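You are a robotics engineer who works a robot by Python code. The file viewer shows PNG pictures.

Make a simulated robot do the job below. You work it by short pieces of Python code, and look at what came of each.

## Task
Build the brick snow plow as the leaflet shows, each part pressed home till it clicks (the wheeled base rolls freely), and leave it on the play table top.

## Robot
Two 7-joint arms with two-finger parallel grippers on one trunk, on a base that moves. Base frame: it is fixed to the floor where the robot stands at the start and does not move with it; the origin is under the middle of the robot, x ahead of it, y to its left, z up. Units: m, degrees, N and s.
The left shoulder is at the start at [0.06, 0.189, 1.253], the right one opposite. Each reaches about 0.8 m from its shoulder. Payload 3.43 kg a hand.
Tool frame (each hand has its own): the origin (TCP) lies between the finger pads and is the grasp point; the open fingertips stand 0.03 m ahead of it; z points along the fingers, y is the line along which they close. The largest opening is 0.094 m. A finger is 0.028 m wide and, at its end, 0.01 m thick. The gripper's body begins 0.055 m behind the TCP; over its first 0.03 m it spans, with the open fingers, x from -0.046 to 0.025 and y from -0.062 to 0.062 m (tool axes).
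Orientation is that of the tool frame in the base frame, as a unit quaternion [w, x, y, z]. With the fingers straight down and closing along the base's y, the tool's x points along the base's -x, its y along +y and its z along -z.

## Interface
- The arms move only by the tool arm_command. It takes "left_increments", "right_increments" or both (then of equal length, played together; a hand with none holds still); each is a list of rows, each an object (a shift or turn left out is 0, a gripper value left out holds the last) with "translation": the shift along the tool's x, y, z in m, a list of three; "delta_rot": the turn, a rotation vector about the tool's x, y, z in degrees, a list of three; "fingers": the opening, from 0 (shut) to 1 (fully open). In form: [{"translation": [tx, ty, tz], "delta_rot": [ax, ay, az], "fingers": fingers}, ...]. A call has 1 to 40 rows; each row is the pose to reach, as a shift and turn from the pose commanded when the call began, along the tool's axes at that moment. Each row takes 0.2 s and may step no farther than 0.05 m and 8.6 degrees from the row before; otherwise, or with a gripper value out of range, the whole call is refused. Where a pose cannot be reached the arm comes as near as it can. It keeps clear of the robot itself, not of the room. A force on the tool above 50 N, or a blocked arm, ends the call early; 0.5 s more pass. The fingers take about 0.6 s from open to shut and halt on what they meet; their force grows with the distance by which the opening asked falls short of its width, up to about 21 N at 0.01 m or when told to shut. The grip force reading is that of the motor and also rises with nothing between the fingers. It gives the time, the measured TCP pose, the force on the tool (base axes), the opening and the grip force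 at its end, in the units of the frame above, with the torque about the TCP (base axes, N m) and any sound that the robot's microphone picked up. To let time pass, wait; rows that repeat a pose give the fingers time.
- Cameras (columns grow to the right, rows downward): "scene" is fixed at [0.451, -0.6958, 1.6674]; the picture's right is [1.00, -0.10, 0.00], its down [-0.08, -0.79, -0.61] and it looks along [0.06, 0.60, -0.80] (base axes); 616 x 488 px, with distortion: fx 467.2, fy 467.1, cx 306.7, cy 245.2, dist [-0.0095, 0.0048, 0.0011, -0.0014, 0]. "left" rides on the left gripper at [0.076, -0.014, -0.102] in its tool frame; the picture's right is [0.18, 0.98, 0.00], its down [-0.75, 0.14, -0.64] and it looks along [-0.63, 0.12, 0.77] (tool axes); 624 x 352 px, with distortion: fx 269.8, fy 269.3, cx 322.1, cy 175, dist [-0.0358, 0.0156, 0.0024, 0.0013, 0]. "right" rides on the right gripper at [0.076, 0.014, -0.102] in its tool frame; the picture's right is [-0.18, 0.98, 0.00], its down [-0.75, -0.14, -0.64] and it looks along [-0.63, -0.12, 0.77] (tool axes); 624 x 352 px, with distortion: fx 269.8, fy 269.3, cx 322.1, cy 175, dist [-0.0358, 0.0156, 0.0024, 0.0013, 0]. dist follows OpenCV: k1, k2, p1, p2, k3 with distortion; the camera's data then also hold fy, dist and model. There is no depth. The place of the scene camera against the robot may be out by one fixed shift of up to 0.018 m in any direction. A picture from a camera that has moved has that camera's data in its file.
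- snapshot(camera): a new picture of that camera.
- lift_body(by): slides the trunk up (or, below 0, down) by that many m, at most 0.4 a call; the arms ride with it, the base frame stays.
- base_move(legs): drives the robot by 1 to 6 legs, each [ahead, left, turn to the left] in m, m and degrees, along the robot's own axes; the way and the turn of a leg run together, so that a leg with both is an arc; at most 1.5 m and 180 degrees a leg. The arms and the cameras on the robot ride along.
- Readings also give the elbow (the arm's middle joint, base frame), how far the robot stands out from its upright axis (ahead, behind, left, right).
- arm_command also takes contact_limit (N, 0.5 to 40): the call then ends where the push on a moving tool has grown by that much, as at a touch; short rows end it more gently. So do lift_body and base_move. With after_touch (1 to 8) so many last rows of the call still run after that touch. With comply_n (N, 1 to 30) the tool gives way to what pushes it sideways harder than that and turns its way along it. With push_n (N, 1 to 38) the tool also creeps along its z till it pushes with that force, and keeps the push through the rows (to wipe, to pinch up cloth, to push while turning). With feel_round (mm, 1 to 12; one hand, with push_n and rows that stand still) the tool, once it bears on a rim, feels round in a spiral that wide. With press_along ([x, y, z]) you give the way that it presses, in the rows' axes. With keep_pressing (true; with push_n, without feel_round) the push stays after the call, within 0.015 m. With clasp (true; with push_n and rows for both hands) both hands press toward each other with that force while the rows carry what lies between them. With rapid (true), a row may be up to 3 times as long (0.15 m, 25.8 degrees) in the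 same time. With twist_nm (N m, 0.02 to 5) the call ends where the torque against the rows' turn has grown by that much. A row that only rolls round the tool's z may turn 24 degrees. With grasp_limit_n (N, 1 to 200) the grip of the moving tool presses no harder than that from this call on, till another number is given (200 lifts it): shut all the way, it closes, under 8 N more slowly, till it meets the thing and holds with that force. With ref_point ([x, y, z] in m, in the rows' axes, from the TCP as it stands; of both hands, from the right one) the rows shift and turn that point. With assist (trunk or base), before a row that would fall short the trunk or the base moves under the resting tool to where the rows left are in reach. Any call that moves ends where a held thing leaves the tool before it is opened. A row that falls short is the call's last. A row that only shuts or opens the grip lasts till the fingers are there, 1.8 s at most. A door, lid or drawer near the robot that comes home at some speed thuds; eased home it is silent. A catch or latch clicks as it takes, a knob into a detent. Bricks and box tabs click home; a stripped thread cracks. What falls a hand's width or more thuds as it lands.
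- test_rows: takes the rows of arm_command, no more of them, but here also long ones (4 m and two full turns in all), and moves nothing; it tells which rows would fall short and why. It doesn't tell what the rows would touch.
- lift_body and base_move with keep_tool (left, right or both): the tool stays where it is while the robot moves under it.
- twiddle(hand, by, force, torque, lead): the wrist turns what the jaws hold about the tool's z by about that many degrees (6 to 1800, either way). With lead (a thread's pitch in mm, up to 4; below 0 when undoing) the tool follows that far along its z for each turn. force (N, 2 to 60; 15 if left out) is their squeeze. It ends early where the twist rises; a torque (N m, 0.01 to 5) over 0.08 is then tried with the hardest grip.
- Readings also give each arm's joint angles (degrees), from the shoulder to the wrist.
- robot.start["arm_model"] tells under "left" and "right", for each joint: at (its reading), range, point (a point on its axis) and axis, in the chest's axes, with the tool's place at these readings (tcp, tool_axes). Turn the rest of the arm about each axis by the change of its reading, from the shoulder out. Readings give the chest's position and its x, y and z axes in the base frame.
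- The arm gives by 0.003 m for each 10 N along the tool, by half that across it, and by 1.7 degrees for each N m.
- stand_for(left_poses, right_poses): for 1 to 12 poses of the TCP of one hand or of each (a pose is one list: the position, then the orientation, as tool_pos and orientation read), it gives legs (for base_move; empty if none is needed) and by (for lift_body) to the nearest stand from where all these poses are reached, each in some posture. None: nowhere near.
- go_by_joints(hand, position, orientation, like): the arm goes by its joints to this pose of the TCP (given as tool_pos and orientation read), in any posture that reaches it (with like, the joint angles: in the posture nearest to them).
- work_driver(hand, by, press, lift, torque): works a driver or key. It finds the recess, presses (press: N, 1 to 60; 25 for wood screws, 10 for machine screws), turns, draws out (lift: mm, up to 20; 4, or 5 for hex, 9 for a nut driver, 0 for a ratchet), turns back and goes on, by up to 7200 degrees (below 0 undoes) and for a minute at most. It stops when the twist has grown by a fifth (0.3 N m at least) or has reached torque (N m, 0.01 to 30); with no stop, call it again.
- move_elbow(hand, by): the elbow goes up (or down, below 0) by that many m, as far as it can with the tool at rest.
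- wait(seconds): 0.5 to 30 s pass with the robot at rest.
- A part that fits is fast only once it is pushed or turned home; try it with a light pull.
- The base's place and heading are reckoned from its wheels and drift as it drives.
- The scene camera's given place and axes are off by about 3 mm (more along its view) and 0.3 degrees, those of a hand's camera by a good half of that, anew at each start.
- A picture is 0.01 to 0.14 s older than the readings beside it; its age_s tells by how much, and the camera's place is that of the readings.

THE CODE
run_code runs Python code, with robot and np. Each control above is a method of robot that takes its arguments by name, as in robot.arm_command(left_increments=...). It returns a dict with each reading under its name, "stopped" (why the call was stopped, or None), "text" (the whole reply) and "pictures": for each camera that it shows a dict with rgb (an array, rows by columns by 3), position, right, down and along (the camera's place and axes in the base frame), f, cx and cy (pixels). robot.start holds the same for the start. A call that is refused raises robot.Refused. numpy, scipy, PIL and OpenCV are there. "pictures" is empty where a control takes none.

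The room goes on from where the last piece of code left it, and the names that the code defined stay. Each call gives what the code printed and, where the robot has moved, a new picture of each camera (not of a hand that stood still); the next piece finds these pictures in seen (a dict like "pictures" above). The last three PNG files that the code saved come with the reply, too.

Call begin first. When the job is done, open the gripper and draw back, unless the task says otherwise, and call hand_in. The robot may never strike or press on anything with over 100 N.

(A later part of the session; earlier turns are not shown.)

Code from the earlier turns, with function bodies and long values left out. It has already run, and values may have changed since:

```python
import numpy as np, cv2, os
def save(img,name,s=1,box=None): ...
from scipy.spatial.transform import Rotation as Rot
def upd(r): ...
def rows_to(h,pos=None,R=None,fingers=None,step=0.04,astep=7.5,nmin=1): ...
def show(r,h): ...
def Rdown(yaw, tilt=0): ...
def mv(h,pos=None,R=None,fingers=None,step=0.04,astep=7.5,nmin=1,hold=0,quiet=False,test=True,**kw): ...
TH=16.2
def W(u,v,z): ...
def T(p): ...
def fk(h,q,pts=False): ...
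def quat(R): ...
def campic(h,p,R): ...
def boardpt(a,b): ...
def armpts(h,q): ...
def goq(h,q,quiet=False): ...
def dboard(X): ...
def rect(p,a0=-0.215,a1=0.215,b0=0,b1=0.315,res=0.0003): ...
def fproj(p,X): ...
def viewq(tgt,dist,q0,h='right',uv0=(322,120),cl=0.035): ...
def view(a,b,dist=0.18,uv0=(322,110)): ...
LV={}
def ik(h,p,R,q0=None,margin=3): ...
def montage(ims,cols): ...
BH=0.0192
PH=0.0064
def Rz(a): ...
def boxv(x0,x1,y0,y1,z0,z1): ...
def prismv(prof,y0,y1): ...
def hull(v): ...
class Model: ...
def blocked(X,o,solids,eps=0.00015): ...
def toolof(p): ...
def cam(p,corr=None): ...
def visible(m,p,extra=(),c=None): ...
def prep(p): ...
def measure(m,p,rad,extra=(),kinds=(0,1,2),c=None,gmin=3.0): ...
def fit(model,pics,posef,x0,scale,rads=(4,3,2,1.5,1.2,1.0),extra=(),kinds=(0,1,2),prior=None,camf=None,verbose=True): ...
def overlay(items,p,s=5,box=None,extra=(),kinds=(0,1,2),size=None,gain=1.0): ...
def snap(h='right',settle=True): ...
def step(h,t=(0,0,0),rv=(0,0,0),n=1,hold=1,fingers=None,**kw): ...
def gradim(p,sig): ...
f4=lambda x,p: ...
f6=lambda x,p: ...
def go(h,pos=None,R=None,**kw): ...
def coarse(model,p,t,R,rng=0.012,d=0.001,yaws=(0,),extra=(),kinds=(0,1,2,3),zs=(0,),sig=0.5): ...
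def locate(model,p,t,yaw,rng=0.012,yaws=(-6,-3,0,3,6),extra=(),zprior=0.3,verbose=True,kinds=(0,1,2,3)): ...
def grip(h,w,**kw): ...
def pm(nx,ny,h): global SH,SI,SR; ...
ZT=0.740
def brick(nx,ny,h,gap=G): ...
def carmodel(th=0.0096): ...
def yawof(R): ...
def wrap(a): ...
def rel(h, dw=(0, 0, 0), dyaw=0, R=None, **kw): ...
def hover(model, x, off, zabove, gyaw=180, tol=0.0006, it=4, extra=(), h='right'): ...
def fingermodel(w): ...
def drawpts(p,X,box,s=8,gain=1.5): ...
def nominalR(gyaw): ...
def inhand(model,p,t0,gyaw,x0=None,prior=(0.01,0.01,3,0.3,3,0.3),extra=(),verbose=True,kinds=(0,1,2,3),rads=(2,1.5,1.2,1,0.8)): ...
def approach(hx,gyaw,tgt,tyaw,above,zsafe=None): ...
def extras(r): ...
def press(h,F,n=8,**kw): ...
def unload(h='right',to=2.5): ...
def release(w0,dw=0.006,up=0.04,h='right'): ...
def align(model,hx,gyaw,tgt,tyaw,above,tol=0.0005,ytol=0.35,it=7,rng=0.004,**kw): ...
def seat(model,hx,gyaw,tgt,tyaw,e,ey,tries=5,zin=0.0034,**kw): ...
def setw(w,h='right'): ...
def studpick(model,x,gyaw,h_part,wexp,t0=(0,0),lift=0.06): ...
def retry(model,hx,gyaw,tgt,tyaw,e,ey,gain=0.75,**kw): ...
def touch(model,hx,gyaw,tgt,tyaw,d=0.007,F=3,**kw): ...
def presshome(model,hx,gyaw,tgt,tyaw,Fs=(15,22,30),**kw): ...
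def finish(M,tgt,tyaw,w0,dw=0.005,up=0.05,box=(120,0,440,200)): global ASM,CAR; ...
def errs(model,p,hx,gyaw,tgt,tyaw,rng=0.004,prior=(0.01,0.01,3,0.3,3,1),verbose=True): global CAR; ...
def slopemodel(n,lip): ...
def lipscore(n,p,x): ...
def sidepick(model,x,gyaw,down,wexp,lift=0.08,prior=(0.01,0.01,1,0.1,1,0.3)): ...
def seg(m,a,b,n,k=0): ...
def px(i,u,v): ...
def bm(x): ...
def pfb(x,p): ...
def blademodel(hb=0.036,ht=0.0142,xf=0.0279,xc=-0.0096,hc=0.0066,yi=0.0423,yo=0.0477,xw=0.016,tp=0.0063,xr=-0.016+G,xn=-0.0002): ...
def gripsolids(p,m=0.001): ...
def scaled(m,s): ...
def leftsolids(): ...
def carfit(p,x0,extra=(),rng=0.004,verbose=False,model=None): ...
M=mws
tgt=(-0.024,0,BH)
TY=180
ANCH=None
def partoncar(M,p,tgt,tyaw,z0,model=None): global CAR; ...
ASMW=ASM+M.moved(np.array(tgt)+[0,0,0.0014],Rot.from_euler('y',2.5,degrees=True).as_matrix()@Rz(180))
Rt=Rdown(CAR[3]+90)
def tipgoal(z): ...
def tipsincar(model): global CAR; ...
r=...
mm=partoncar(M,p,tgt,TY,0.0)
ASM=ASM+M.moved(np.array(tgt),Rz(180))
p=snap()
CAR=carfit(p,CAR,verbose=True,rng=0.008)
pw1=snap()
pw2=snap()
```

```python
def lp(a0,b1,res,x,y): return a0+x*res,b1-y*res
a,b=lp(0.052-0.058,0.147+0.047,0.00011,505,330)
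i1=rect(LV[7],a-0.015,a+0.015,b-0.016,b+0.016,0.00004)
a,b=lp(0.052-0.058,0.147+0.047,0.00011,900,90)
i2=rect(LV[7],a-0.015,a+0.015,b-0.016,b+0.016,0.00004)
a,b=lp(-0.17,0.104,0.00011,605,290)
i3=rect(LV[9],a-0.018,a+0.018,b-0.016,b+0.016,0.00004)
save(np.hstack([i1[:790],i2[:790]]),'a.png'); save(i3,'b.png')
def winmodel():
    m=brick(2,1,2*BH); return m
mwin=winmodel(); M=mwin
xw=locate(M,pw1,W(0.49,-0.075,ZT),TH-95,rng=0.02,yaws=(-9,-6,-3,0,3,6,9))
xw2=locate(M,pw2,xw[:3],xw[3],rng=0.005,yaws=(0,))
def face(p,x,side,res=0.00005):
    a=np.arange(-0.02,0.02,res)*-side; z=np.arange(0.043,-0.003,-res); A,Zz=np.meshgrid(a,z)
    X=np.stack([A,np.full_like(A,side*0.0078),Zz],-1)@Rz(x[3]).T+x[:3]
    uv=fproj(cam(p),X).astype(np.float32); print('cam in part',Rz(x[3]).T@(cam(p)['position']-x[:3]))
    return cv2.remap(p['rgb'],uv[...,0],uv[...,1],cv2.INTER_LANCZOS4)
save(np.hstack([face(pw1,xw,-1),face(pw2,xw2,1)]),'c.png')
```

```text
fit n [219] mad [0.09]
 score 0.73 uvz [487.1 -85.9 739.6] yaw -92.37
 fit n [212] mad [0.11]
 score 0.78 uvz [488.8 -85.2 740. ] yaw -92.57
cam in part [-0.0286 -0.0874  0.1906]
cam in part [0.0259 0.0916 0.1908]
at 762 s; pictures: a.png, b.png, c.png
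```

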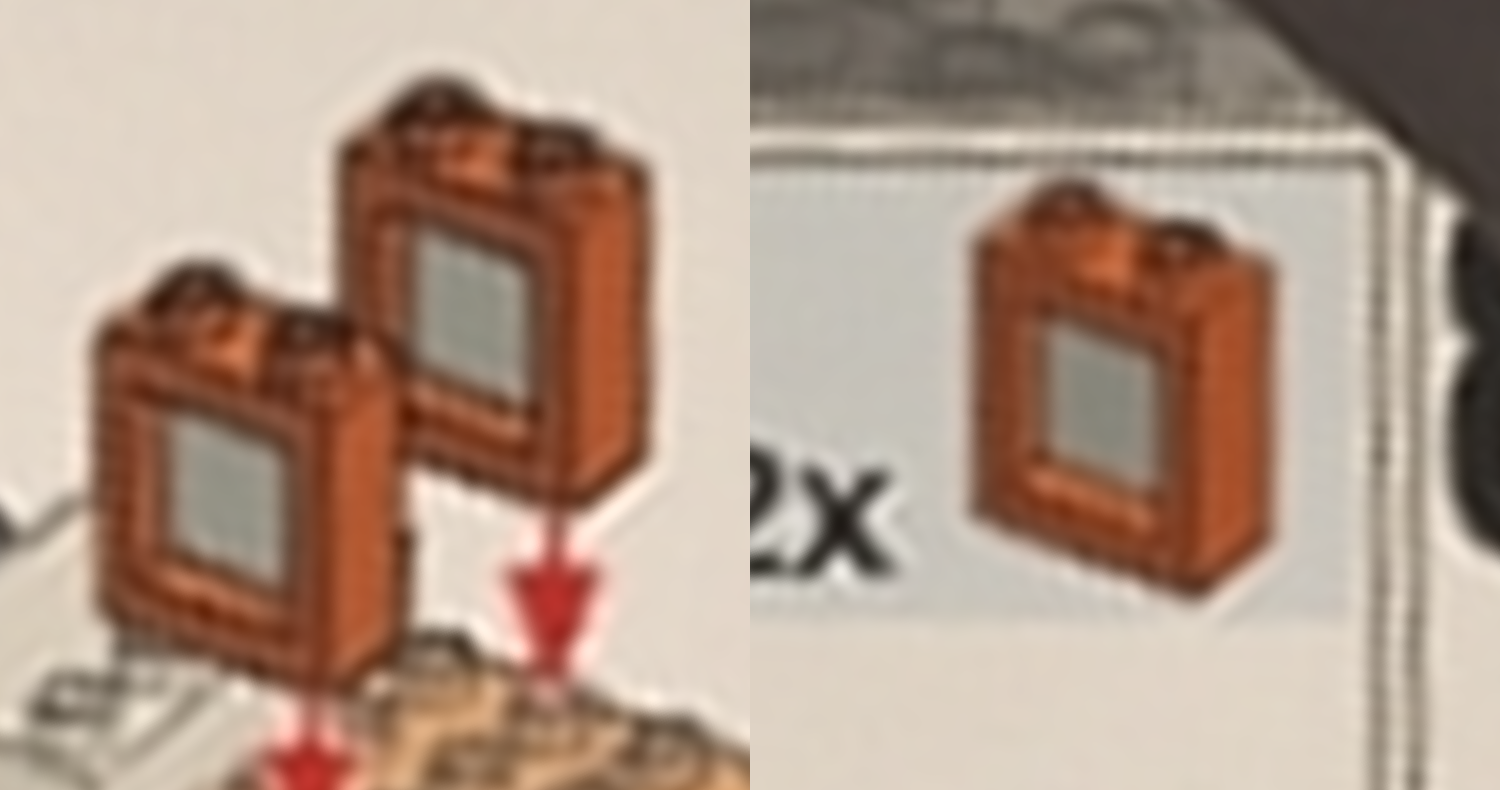

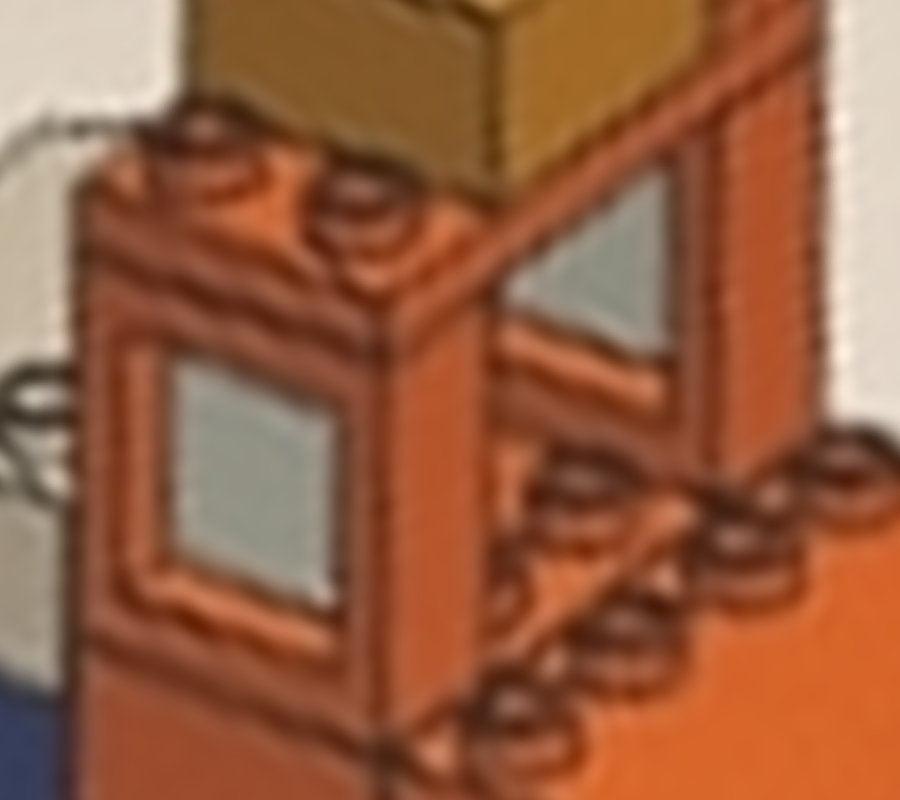

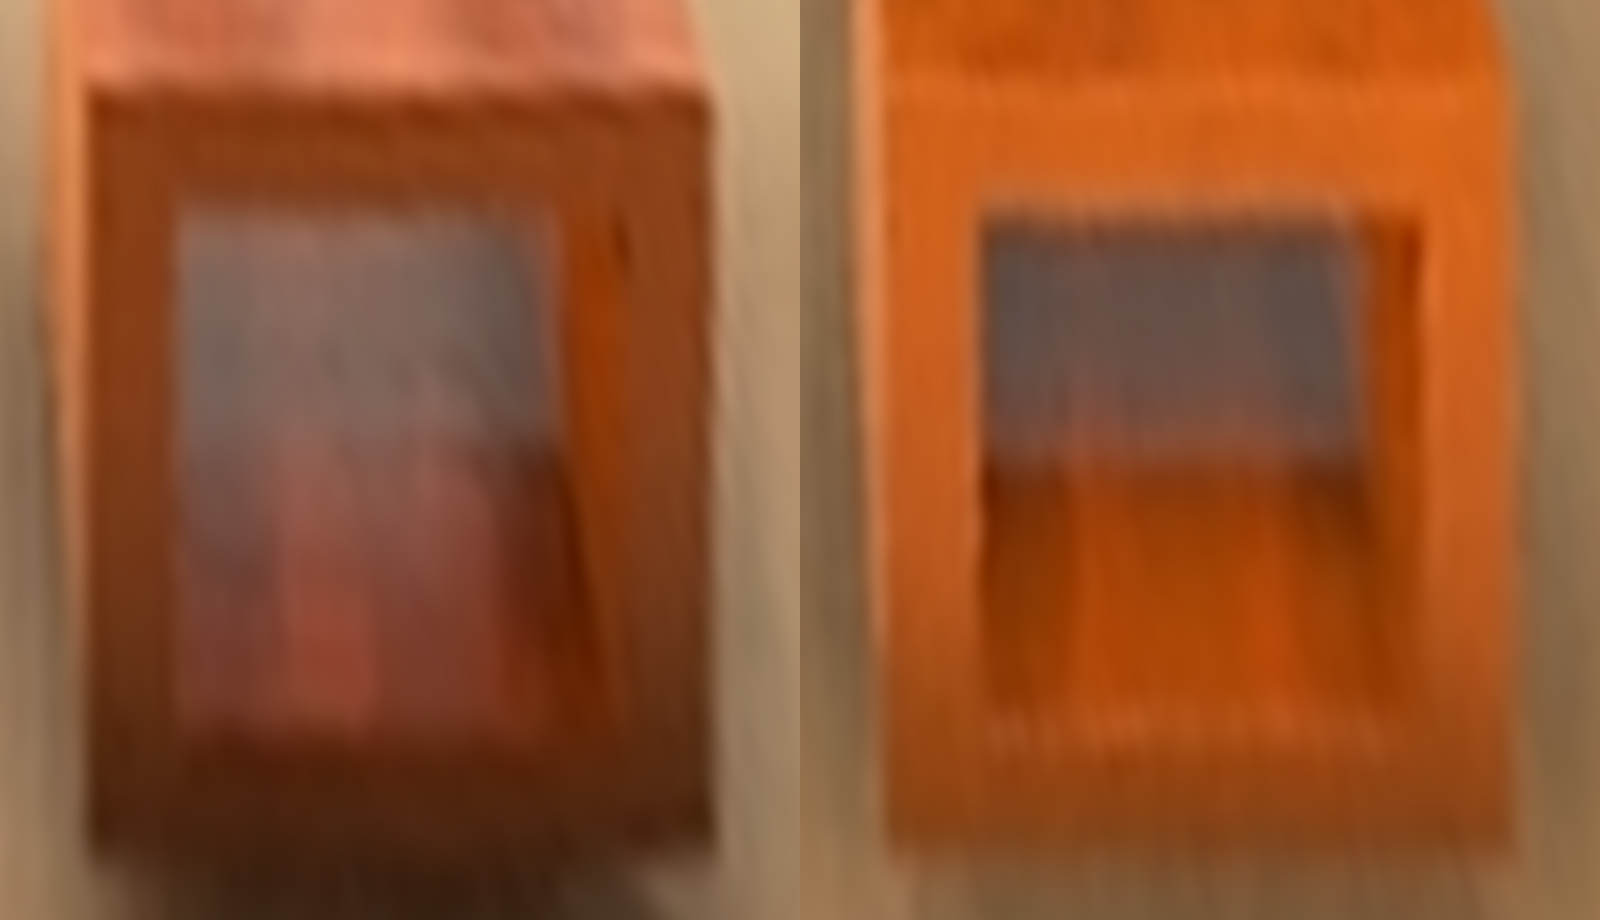

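```python
x=xw.copy(); R=Rdown(x[3]+180)
go('right',W(0.50,-0.085,0.845),Rdown(TH+90))
setw(0.028)
go('right',[x[0],x[1],ZT+0.03+0.048],R,step=0.01)
x,p,d=hover(M,x,(0,0,0),0.03+0.047,gyaw=180)
save(overlay([M.moved(*f4(x,0))],p,6,box=(260,40,390,170),gain=1.1),'b.png')
hx,pf,p=sidepick(M,x,180,0.026,0.0152,lift=0.10)
save(overlay([M.moved(*pf(hx,p))],p,7,box=(260,50,390,180),gain=1.1),'a.png')
```

```text
right pos [0.504  0.0581 0.8432] q [-0.001, 0.798, -0.603, 0.002] F [-0.2, 0.5, 0.6] T [0.02, 0.02, 0.0] w 0.0276 gf 0.0 stop None
 hover err uvz [ 1.09 -1.06 -0.04] yaw -0.92 tilt [-0.06  0.17] partz 0.7409
 hover err uvz [-0.39 -0.41 -0.75] yaw -0.24 tilt [-0.19  0.05] partz 0.7396
right pos [0.4933 0.0522 0.7924] q [0.001, 0.784, -0.62, -0.002] F [0.0, 0.0, 0.5] T [-0.01, -0.01, 0.03] w 0.0276 gf 0.0 stop None
part in tool [-0.08 -0.47 52.26]
right pos [0.4931 0.0521 0.7924] q [0.001, 0.784, -0.62, -0.002] F [0.5, 0.6, 0.2] T [0.02, -0.01, 0.0] w 0.0176 gf 0.1 stop None
right pos [0.4935 0.0521 0.792 ] q [0.002, 0.784, -0.62, -0.002] F [0.6, 0.0, 0.6] T [0.01, 0.02, 0.02] w 0.0152 gf 20.7 stop None
 fit n [124] mad [0.14]
 in hand mm [-0.56 -0.31 52.24] yaw,roll,pitch [0.62 0.17 0.37]
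at 777 s; pictures: scene, right, b.png, a.png
```

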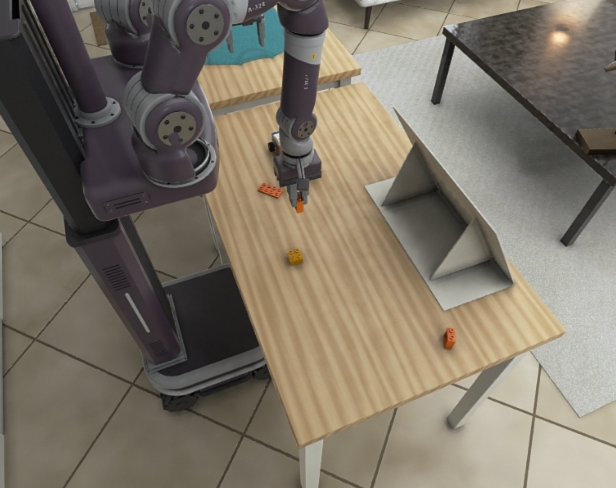

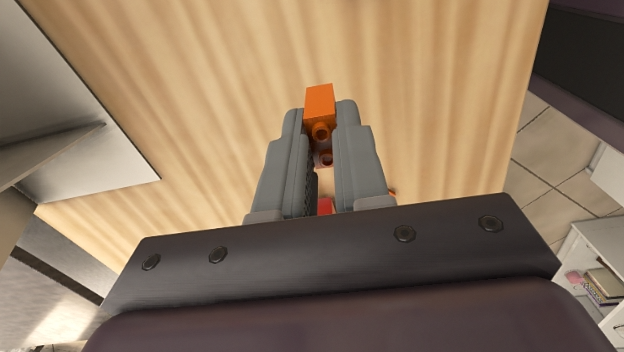

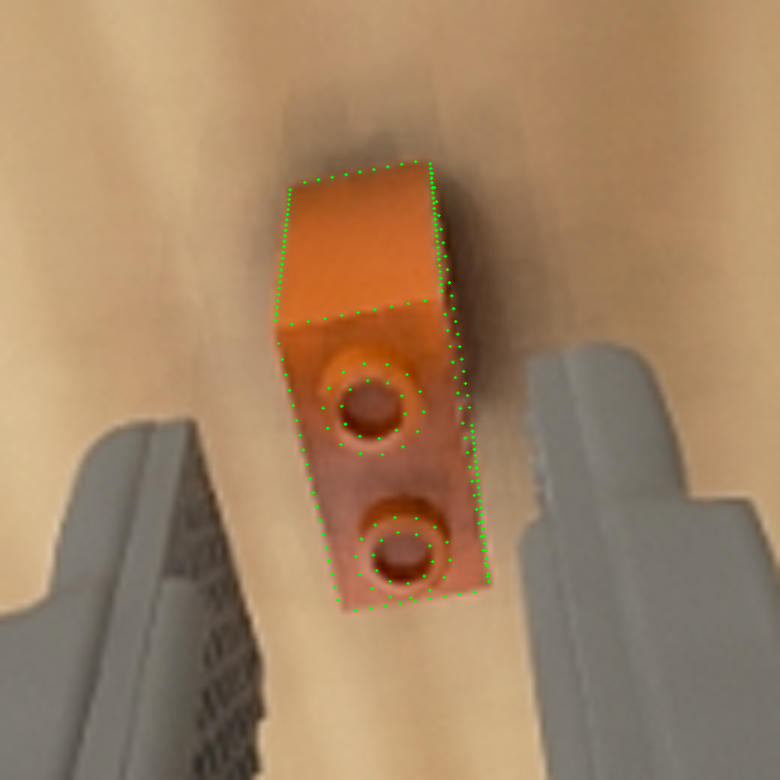

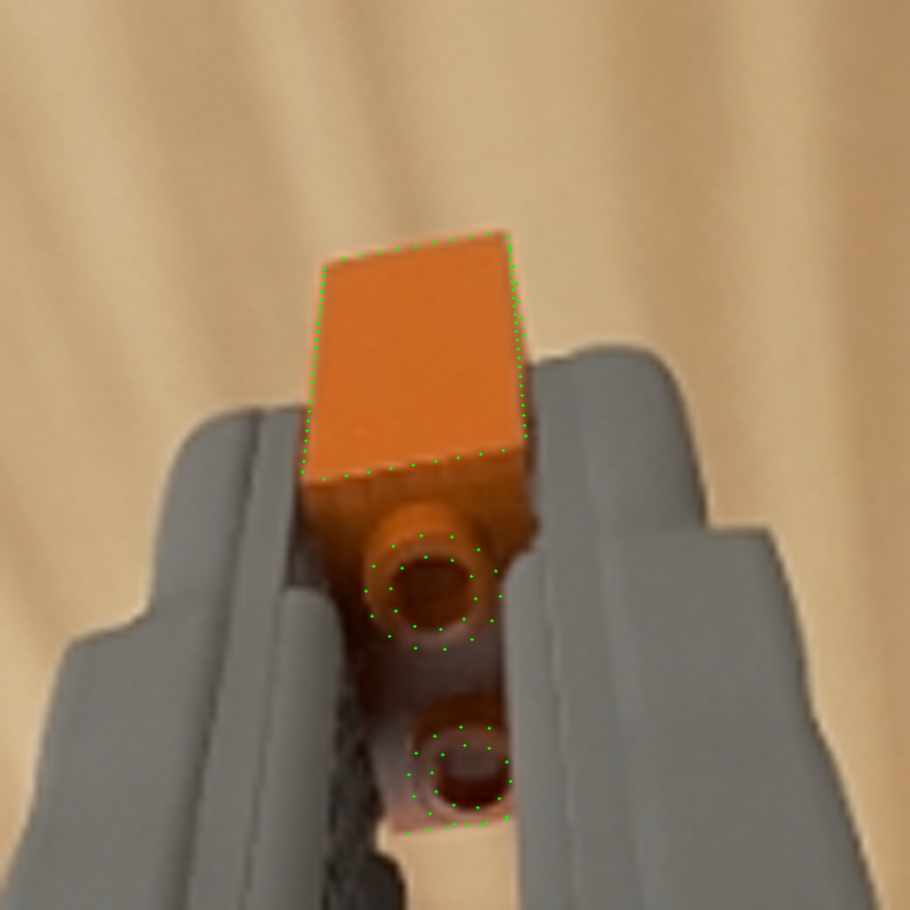

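```python
def errs(model,p,hx,gyaw,tgt,tyaw,rng=0.004,prior=(0.01,0.01,3,0.3,3,1),verbose=True):
    global CAR
    h0=hx.copy()
    if ANCH is not None: h0[2:]=ANCH[2:]
    hx,pf=inhand(model,p,None,gyaw,x0=h0,prior=prior,verbose=False,rads=(1.5,1.2,1,0.8))
    ht,hR=pf(hx,p); held=model.moved(ht,hR)
    CAR=carfit(p,CAR,held.solids,rng)
    Rc=Rz(CAR[3]); e=Rc.T@(ht-CAR[:3])-np.array(tgt); ey=wrap(np.degrees(np.arctan2(hR[1,0],hR[0,0]))-CAR[3]-tyaw)
    tl=np.degrees(Rc.T@hR[:,2])[:2]
    if verbose: print(' part-target (car x,y,z) mm',(e*1000).round(2),'yaw %.2f'%ey,'lean',tl.round(2),'| hand',(hx[:3]*1000).round(2),hx[3:].round(2),'| car',(T(CAR[:3])*1000).round(1),'%.2f'%(CAR[3]-TH))
    return e,ey,hx,held,ht
hx[3]=0.1; ANCH=hx.copy(); PR=(0.01,0.01,3,3,2,1)
tgt=(0.016,0.024,PH+BH); TY=0; GY=180
go('right',W(0.53,0.0,0.91),Rdown(TH+90),step=0.03)
approach(hx,GY,(tgt[0]+0.005,tgt[1],tgt[2]),TY,0.024,zsafe=0.91)
e,ey,hx,held,p=align(M,hx,GY,(tgt[0]+0.0025,tgt[1],tgt[2]),TY,0.021,rng=0.008,tol=0.001,prior=PR)
step('right',(0,0,0.0135),n=7,contact_limit=3)
e,ey,hx,held,p=align(M,hx,GY,(tgt[0]+0.0003,tgt[1],tgt[2]),TY,0.0068,prior=PR)
save(overlay([ASM.moved(*f4(CAR,0)),held],p,4,box=(240,0,480,220),gain=1.1),'b.png')
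```

```text
part-target (car x,y,z) mm [ 0.54  1.89 23.39] yaw -0.41 lean [-0.66 -0.25] | hand [-0.58 -0.21 52.26] [0.1  0.13 0.42] | car [564.6 187.7 773.7] -90.17
 part-target (car x,y,z) mm [ 0.23  0.08 20.52] yaw 0.08 lean [-0.94 -0.24] | hand [-0.47 -0.2  52.25] [0.1  0.12 0.54] | car [565.9 188.  773. ] -90.21
 part-target (car x,y,z) mm [ 3.19 -0.65  5.77] yaw 0.12 lean [-0.78 -0.29] | hand [-0.55 -0.19 52.26] [0.11 0.11 0.43] | car [566.9 187.5 772.9] -90.25
 part-target (car x,y,z) mm [0.53 0.46 7.01] yaw 0.09 lean [-0.84 -0.19] | hand [-0.52 -0.21 52.26] [0.11 0.13 0.48] | car [565.3 189.3 772.8] -90.31
 part-target (car x,y,z) mm [0.17 0.05 7.03] yaw 0.11 lean [-0.84 -0.19] | hand [-0.52 -0.2  52.26] [0.11 0.12 0.48] | car [565.3 189.3 772.8] -90.33
at 787 s; pictures: scene, right, b.png
```

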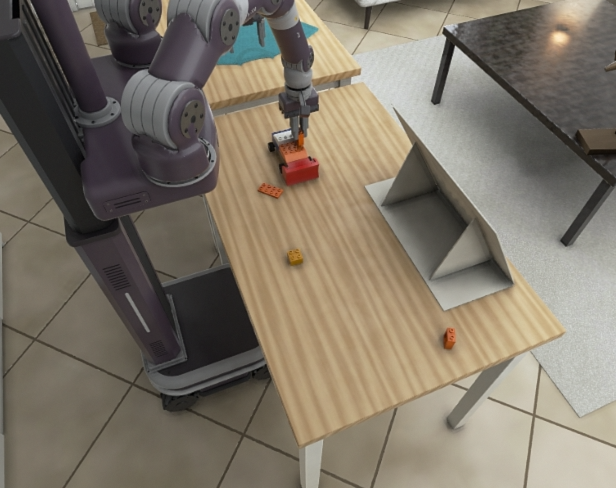

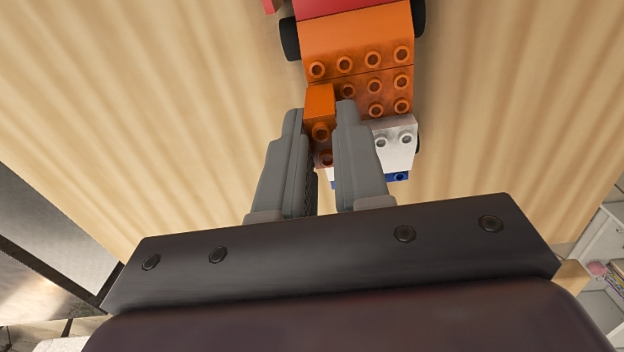

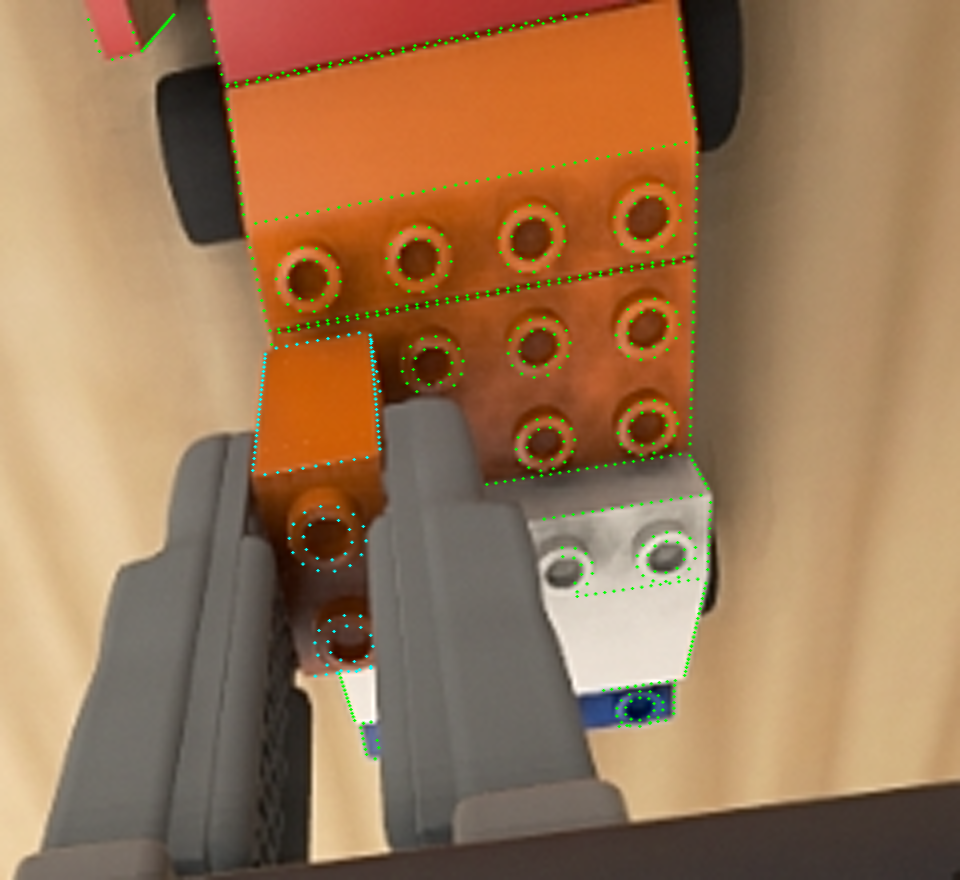

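```python
def seat(model,hx,gyaw,tgt,tyaw,e,ey,tries=5,zin=0.0034,**kw):
    for i in range(tries):
        if e[2]<zin or (e[2]<0.0041 and np.abs(e[:2]).max()<0.0003): break
        e,ey,hx,held,p=retry(model,hx,gyaw,tgt,tyaw,e,ey,**kw)
    return e,ey,hx
e,ey,hx,held,p=touch(M,hx,GY,tgt,TY,d=0.007,F=2.5,prior=PR)
e,ey,hx=seat(M,hx,GY,tgt,TY,e,ey,tries=6,F=2.5,prior=PR)
if e[2]<0.0041 and np.abs(e[:2]).max()<0.0006:
    r,e,hx=presshome(M,hx,GY,tgt,TY,Fs=(9,13),prior=PR)
```

```text
touch stopped in row 10  [-1.0, -0.9, -0.2] {}
 part-target (car x,y,z) mm [-0.31  0.02  2.81] yaw 0.09 lean [-0.59 -0.14] | hand [-0.69 -0.21 52.28] [0.12 0.11 0.29] | car [565.  189.4 772.3] -90.27
right pos [0.519  0.3298 0.8498] q [0.001, 0.8, -0.6, 0.0] F [-1.8, -1.7, 8.7] T [0.06, 0.16, 0.03] w 0.0152 gf 20.6 stop None
{'heard': 'click'}
 part-target (car x,y,z) mm [-0.21 -0.   -0.32] yaw 0.13 lean [-0.57 -0.04] | hand [-0.55 -0.16 52.24] [0.12 0.08 0.44] | car [565.1 188.9 773. ] -90.24
at 793 s; pictures: scene, right
```

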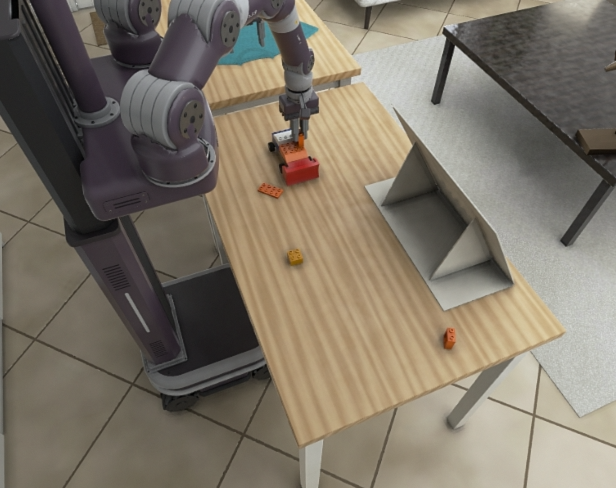

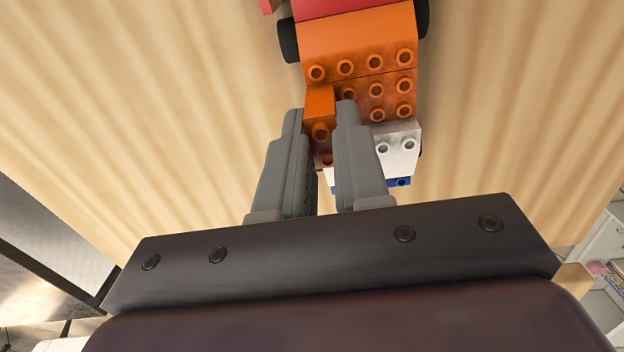

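```python
finish(M,tgt,TY,0.016,dw=0.008,up=0.06,box=(240,0,480,220))
go('right',W(0.55,-0.10,0.92),Rdown(TH+60))
r=upd(robot.base_move(legs=[[0,-0.12,0]])); print(r['stopped'],T(r['chest position']))
grip('right',0.094)
go('right',W(0.62,-0.49,0.87),Rdown(TH+30))
p=snap()
best=[]
for yw in range(-90,90,10):
    t,_,s=coarse(M,p,W(0.68,-0.495,ZT),Rz(TH+yw),0.024,0.0015,(0,),sig=0.8); best.append((s,yw,t))
s,yw,t=max(best,key=lambda a:a[0]); x=locate(M,p,t,TH+yw,rng=0.005)
save(overlay([M.moved(*f4(x,0))],p,6,size=(120,120),gain=1.1),'b.png')
```

```text
F 2.3
right pos [0.5179 0.3295 0.8499] q [0.0, 0.799, -0.601, 0.002] F [1.5, 0.5, 0.0] T [0.04, -0.04, -0.06] w 0.0153 gf 21.2 stop None
right pos [0.5177 0.3294 0.85  ] q [0.003, 0.799, -0.601, 0.003] F [-1.0, 0.5, -0.1] T [0.02, -0.03, 0.01] w 0.0244 gf 0.0 stop None
right pos [0.5189 0.3296 0.91  ] q [0.002, 0.799, -0.602, 0.002] F [0.9, 0.1, 1.4] T [0.0, 0.02, 0.02] w 0.0244 gf 0.0 stop None
 fit n [957] mad [0.21]
 score 0.71 uvz [565.3 186.6 772.7] yaw -90.36
None [ 0.1908 -0.0589  1.2128]
right pos [ 0.5868 -0.0588  0.918 ] q [0.001, -0.617, 0.787, -0.001] F [0.1, 0.5, -1.1] T [-0.03, 0.02, 0.0] w 0.0941 gf 0.0 stop None
 fit n [215] mad [0.08]
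 score 0.80 uvz [ 677.8 -486.4  739.4] yaw 61.28
at 807 s; pictures: scene, right, left, a.png, b.png
```

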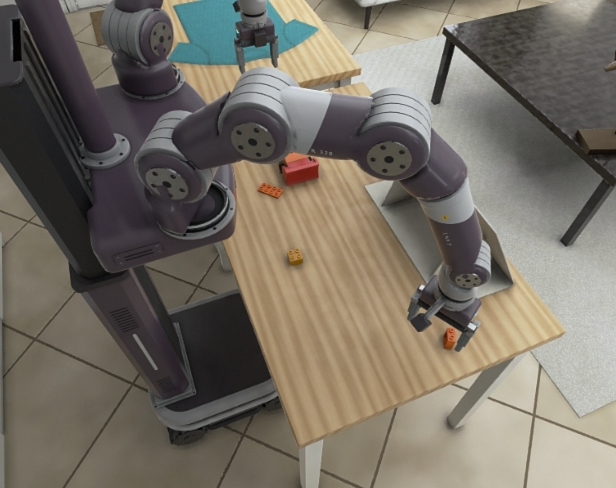

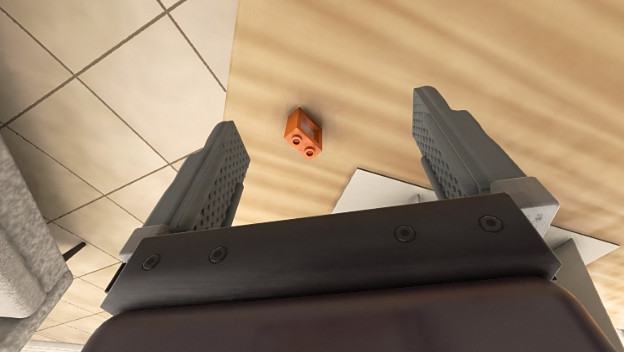

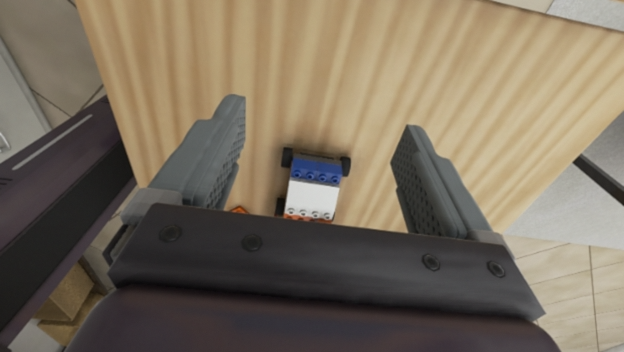

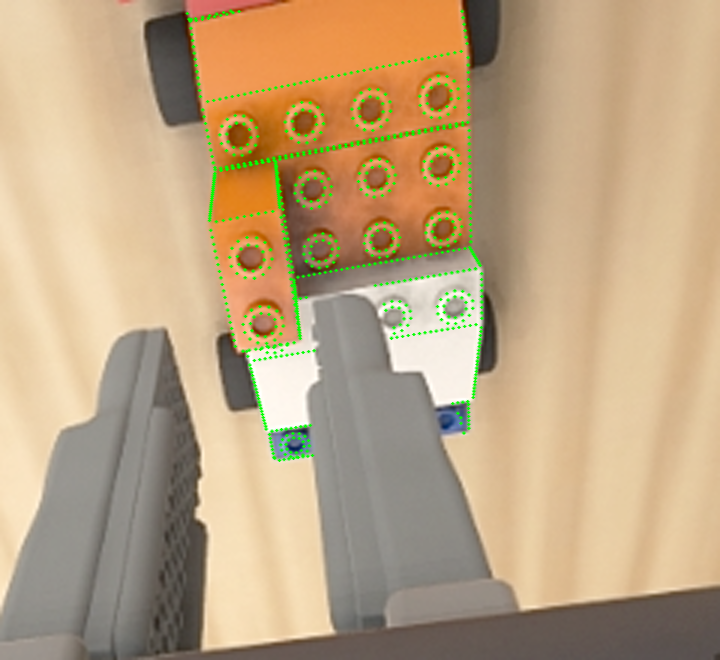

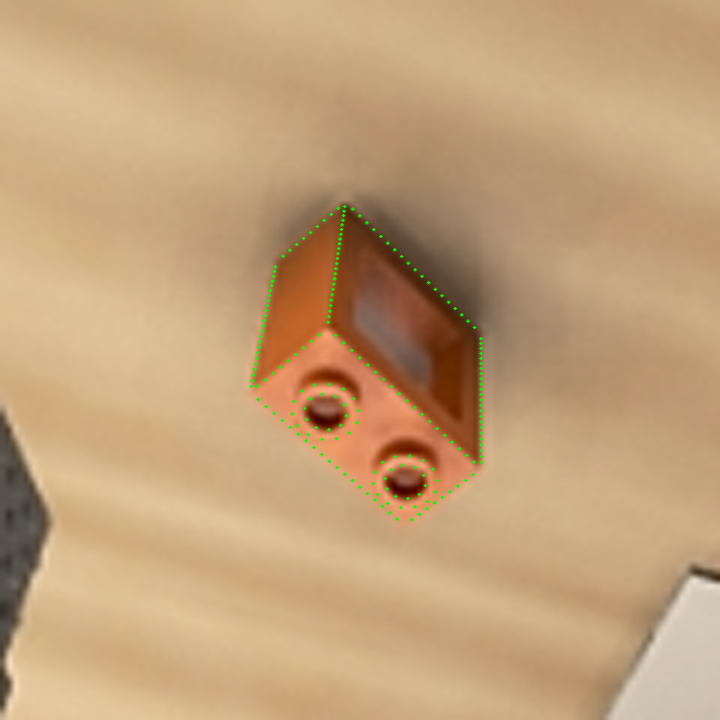

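```python
x[3]-=180; R=Rdown(x[3]+180)
setw(0.028)
go('right',W(0.63,-0.49,0.83),R,step=0.02)
go('right',[x[0],x[1],ZT+0.03+0.052],R,step=0.01,contact_limit=4)
x,p,d=hover(M,x,(0,0,0),0.03+0.048,gyaw=180,tol=0.0008)
hx,pf,p=sidepick(M,x,180,0.027,0.0152,lift=0.02)
save(overlay([M.moved(*pf(hx,p))],p,7,box=(260,50,390,180),gain=1.1),'a.png')
go('right',W(0.57,-0.45,0.83),R,step=0.02)
go('right',W(0.53,-0.25,0.93),Rdown(TH+90),step=0.03)
```

```text
right pos [ 0.7345 -0.2948  0.8696] q [0.0, -0.393, 0.92, 0.002] F [0.1, 0.5, 0.4] T [0.01, 0.0, 0.01] w 0.0274 gf 0.0 stop None
 hover err uvz [ 2.1   0.48 -5.72] yaw -0.03 tilt [-0.05 -0.13] partz 0.7408
 hover err uvz [0.11 0.5  0.6 ] yaw -0.56 tilt [ 0.08 -0.23] partz 0.7398
 hover err uvz [ 0.31 -0.14  0.22] yaw -0.42 tilt [-0.03  0.35] partz 0.7396
 hover err uvz [ 0.34 -0.34 -0.31] yaw 0.49 tilt [ 0.19 -0.  ] partz 0.7405
right pos [ 0.7887 -0.2775  0.7916] q [0.001, -0.619, 0.785, -0.001] F [0.6, 0.1, 0.0] T [0.03, -0.02, 0.0] w 0.0274 gf 0.0 stop None
part in tool [ 0.32 -0.27 50.9 ]
right pos [ 0.7869 -0.2771  0.7906] q [0.0, -0.619, 0.785, 0.0] F [0.5, 0.1, 0.7] T [0.0, 0.02, 0.0] w 0.0179 gf 0.0 stop None
right pos [ 0.7884 -0.2775  0.7915] q [0.0, -0.619, 0.785, 0.0] F [0.2, -0.2, -0.4] T [0.02, 0.02, 0.02] w 0.0154 gf 21.3 stop None
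 fit n [134] mad [0.17]
 in hand mm [ 0.36 -0.09 50.79] yaw,roll,pitch [ 0.41 -0.17 -0.12]
at 829 s; pictures: scene, right, a.png
```

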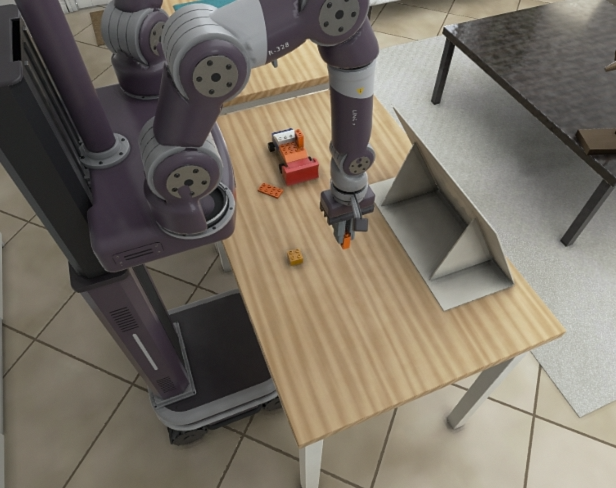

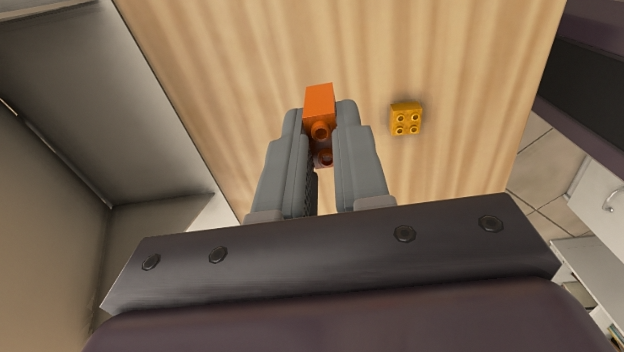

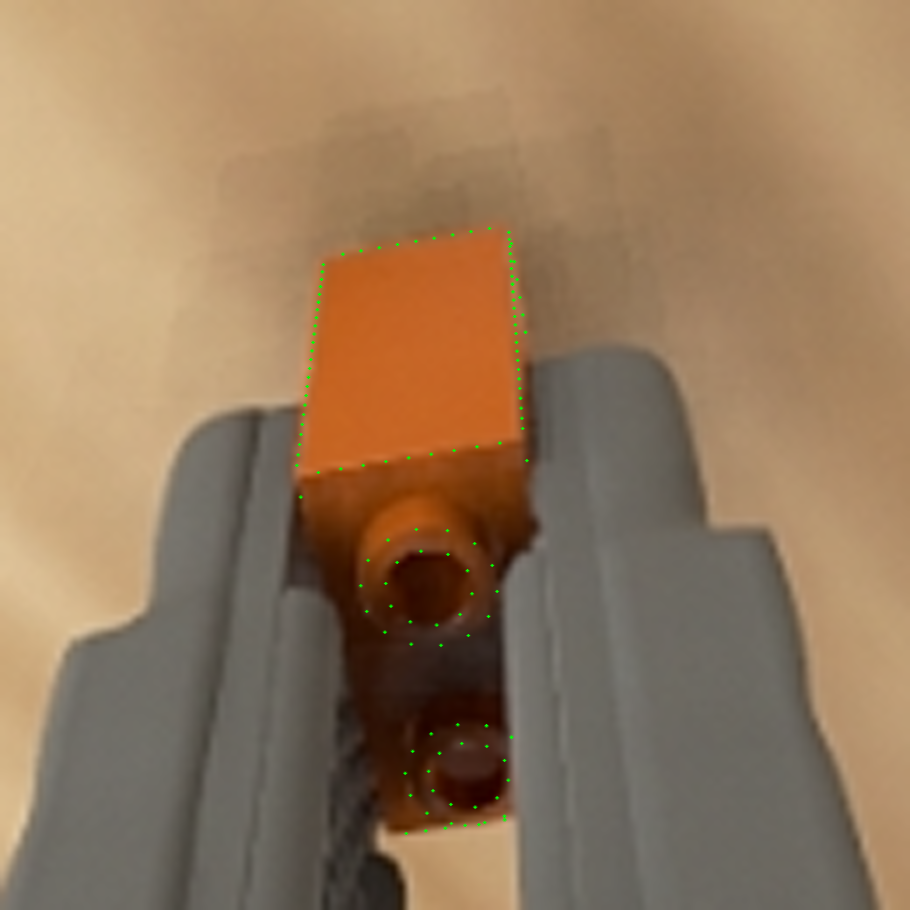

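```python
r=upd(robot.base_move(legs=[[0,0.12,0]])); print(r['stopped'],T(r['chest position']))
hx[3]=0.1; hx[4]=0; ANCH=hx.copy()
tgt=(0.016,-0.024,PH+BH)
approach(hx,GY,(tgt[0]+0.006,tgt[1]-0.002,tgt[2]),TY,0.03,zsafe=0.925)
p=snap(); e,ey,hx,held,ht=errs(M,p,hx,GY,tgt,TY,rng=0.01,prior=PR)
save(overlay([ASM.moved(*f4(CAR,0)),held],p,4,box=(180,0,420,220),gain=1.1),'a.png')
```

```text
None [0.1917 0.063  1.2121]
 part-target (car x,y,z) mm [ 5.83 -4.16 28.1 ] yaw -0.08 lean [-0.23  0.4 ] | hand [ 0.39  0.02 50.78] [ 0.24 -0.33 -0.02] | car [566.  187.4 772.5] -90.56
at 835 s; pictures: scene, right, left, a.png
```

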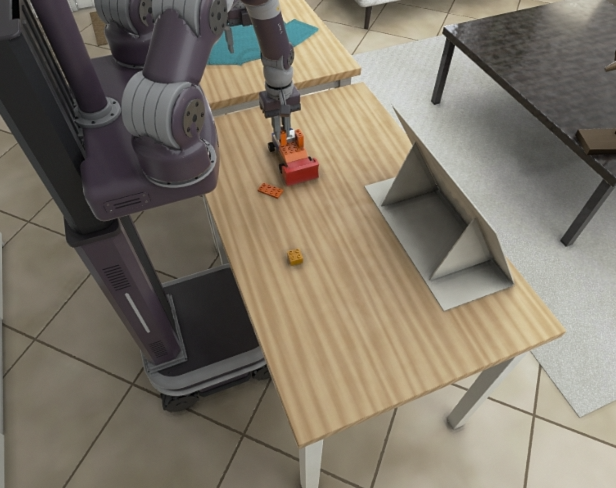

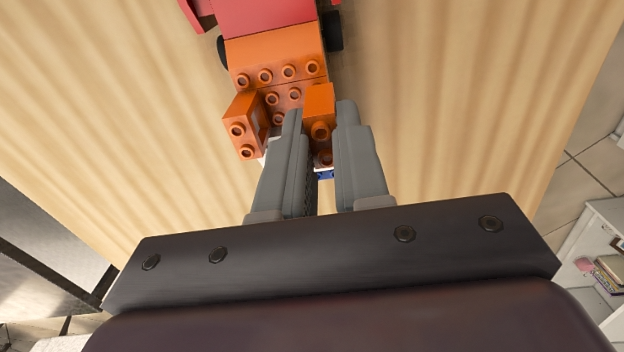

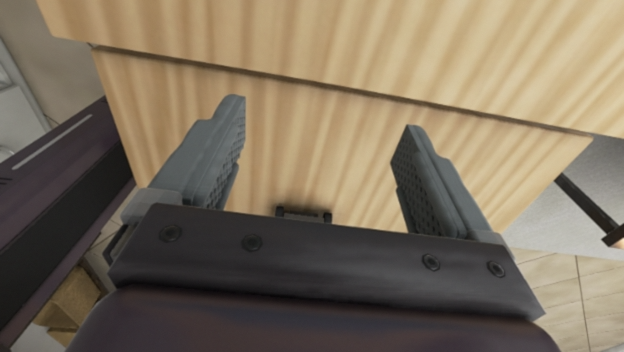

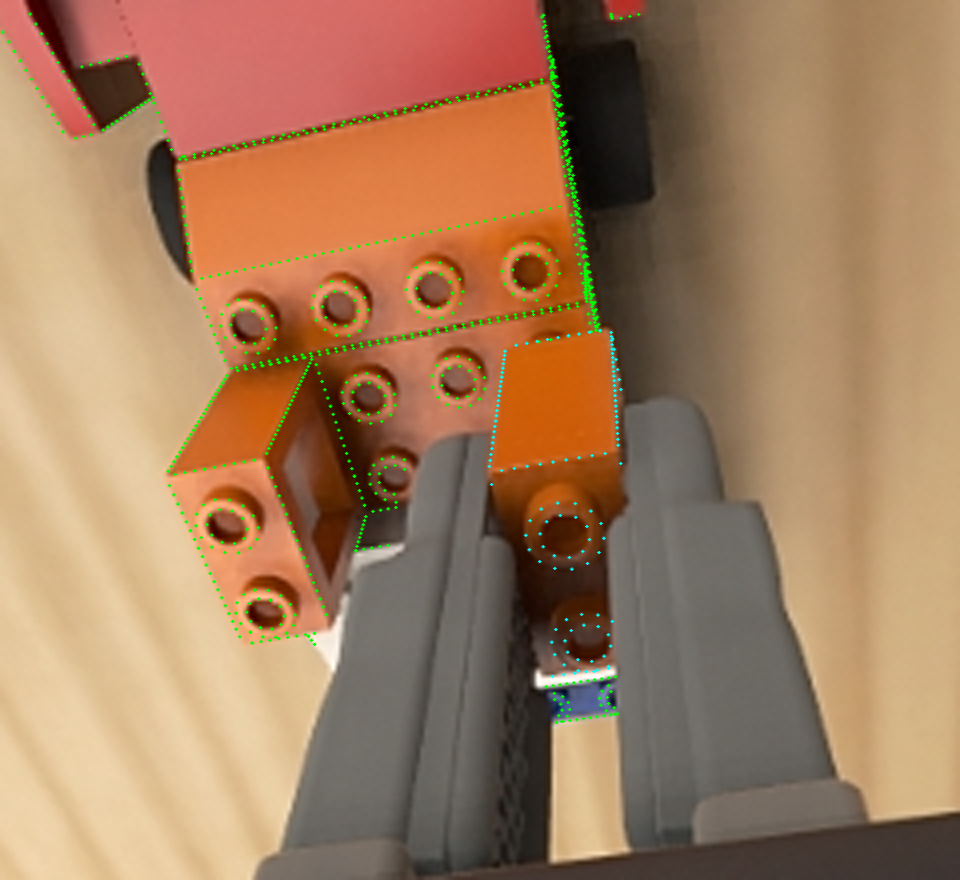

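```python
e,ey,hx,held,p=align(M,hx,GY,(tgt[0]+0.0025,tgt[1],tgt[2]),TY,0.021,tol=0.001,prior=PR)
step('right',(0,0,0.0135),n=7,contact_limit=3)
e,ey,hx,held,p=align(M,hx,GY,(tgt[0]+0.0003,tgt[1],tgt[2]),TY,0.0068,prior=PR)
e,ey,hx,held,p=touch(M,hx,GY,tgt,TY,d=0.007,F=2.5,prior=PR)
e,ey,hx=seat(M,hx,GY,tgt,TY,e,ey,tries=6,F=2.5,prior=PR)
if e[2]<0.0041 and np.abs(e[:2]).max()<0.0006:
    r,e,hx=presshome(M,hx,GY,tgt,TY,Fs=(9,13),prior=PR)
```

```text
part-target (car x,y,z) mm [ 3.41 -4.26 28.31] yaw -0.08 lean [-0.22  0.38] | hand [ 0.4   0.01 50.79] [ 0.22 -0.31 -0.04] | car [565.9 187.5 772.3] -90.54
 part-target (car x,y,z) mm [-0.16  0.1  21.13] yaw -0.06 lean [-0.3   0.12] | hand [ 0.41 -0.19 50.82] [ 0.15 -0.03  0.01] | car [565.  186.8 772.4] -90.43
 part-target (car x,y,z) mm [ 3.39 -0.59  8.05] yaw -0.03 lean [-0.31  0.15] | hand [ 0.47 -0.14 50.75] [ 0.15 -0.12  0.03] | car [566.2 187.  773. ] -90.65
 part-target (car x,y,z) mm [0.02 0.05 6.76] yaw -0.14 lean [-0.25  0.07] | hand [ 0.43 -0.24 50.77] [ 0.24 -0.02 -0.01] | car [565.4 187.1 772.5] -90.49
  touch stopped in row 10  [-1.0, -0.1, 0.0] {}
 part-target (car x,y,z) mm [-0.27  0.21  2.6 ] yaw -0.15 lean [-0.14  0.09] | hand [ 0.33 -0.19 50.78] [ 0.17 -0.06 -0.12] | car [566.5 188.7 772.1] -90.43
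right pos [0.4715 0.3179 0.8472] q [0.003, 0.797, -0.603, 0.0] F [-2.2, -0.4, 6.6] T [-0.03, 0.11, -0.01] w 0.0154 gf 21.2 stop None
{'heard': 'click'}
 part-target (car x,y,z) mm [-0.23  0.28 -0.63] yaw -0.17 lean [-0.17  0.12] | hand [ 0.38 -0.22 50.79] [ 0.18  0.02 -0.06] | car [566.6 187.8 772.9] -90.33
at 846 s; pictures: scene, right
```

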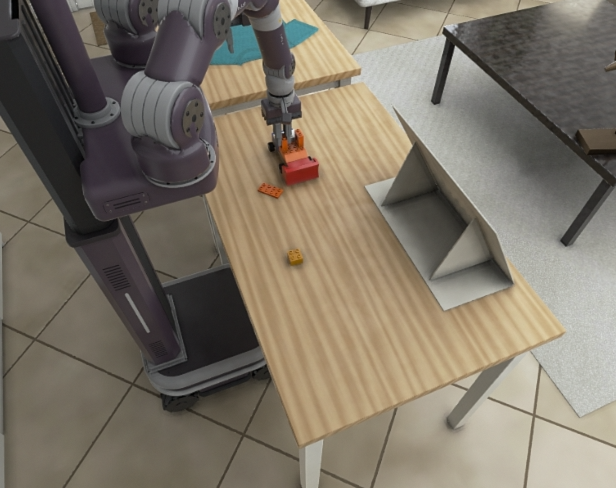

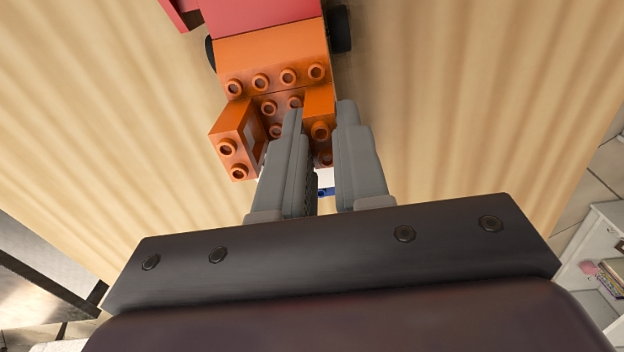

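```python
finish(M,tgt,TY,0.016,dw=0.008,up=0.06,box=(180,0,420,220))
mpl=brick(4,2,PH); M=mpl
go('right',W(0.47,0.06,0.91),Rdown(TH+45))
setw(0.061)
go('right',W(0.462,0.07,0.83),Rdown(TH+45),step=0.02)
p=snap(); ex=ASM.moved(*f4(CAR,0)).solids
best=[]
for yw in range(-70,-20,5):
    t,_,s=coarse(M,p,W(0.465,0.075,ZT),Rz(TH+yw),0.021,0.0015,(0,),sig=0.8); best.append((s,yw,t))
s,yw,t=max(best,key=lambda a:a[0]); x=locate(M,p,t,TH+yw,rng=0.005)
save(overlay([M.moved(*f4(x,0))],p,5,size=(160,130),gain=1.1),'b.png')
```

```text
F 1.9
right pos [0.4742 0.3177 0.8471] q [0.003, 0.798, -0.603, 0.0] F [-0.5, -0.2, 0.7] T [0.01, 0.01, -0.01] w 0.0158 gf 0.1 stop None
right pos [0.4742 0.3172 0.8474] q [0.004, 0.798, -0.603, 0.0] F [0.2, -0.8, -1.0] T [0.03, -0.01, 0.01] w 0.0238 gf 0.0 stop None
right pos [0.4734 0.3165 0.909 ] q [0.003, 0.798, -0.603, -0.001] F [0.7, 0.6, 0.6] T [0.01, 0.0, 0.02] w 0.0238 gf 0.0 stop None
 fit n [1502] mad [0.26]
 score 0.75 uvz [566.6 188.2 773.5] yaw -90.39
right pos [0.4341 0.1906 0.91  ] q [0.0, -0.508, 0.861, -0.001] F [0.9, -0.5, 0.2] T [-0.02, 0.03, 0.03] w 0.0609 gf 0.1 stop None
 fit n [414] mad [0.11]
 score 0.73 uvz [469.4  80.6 739.6] yaw -48.22
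at 858 s; pictures: scene, right, a.png, b.png
```

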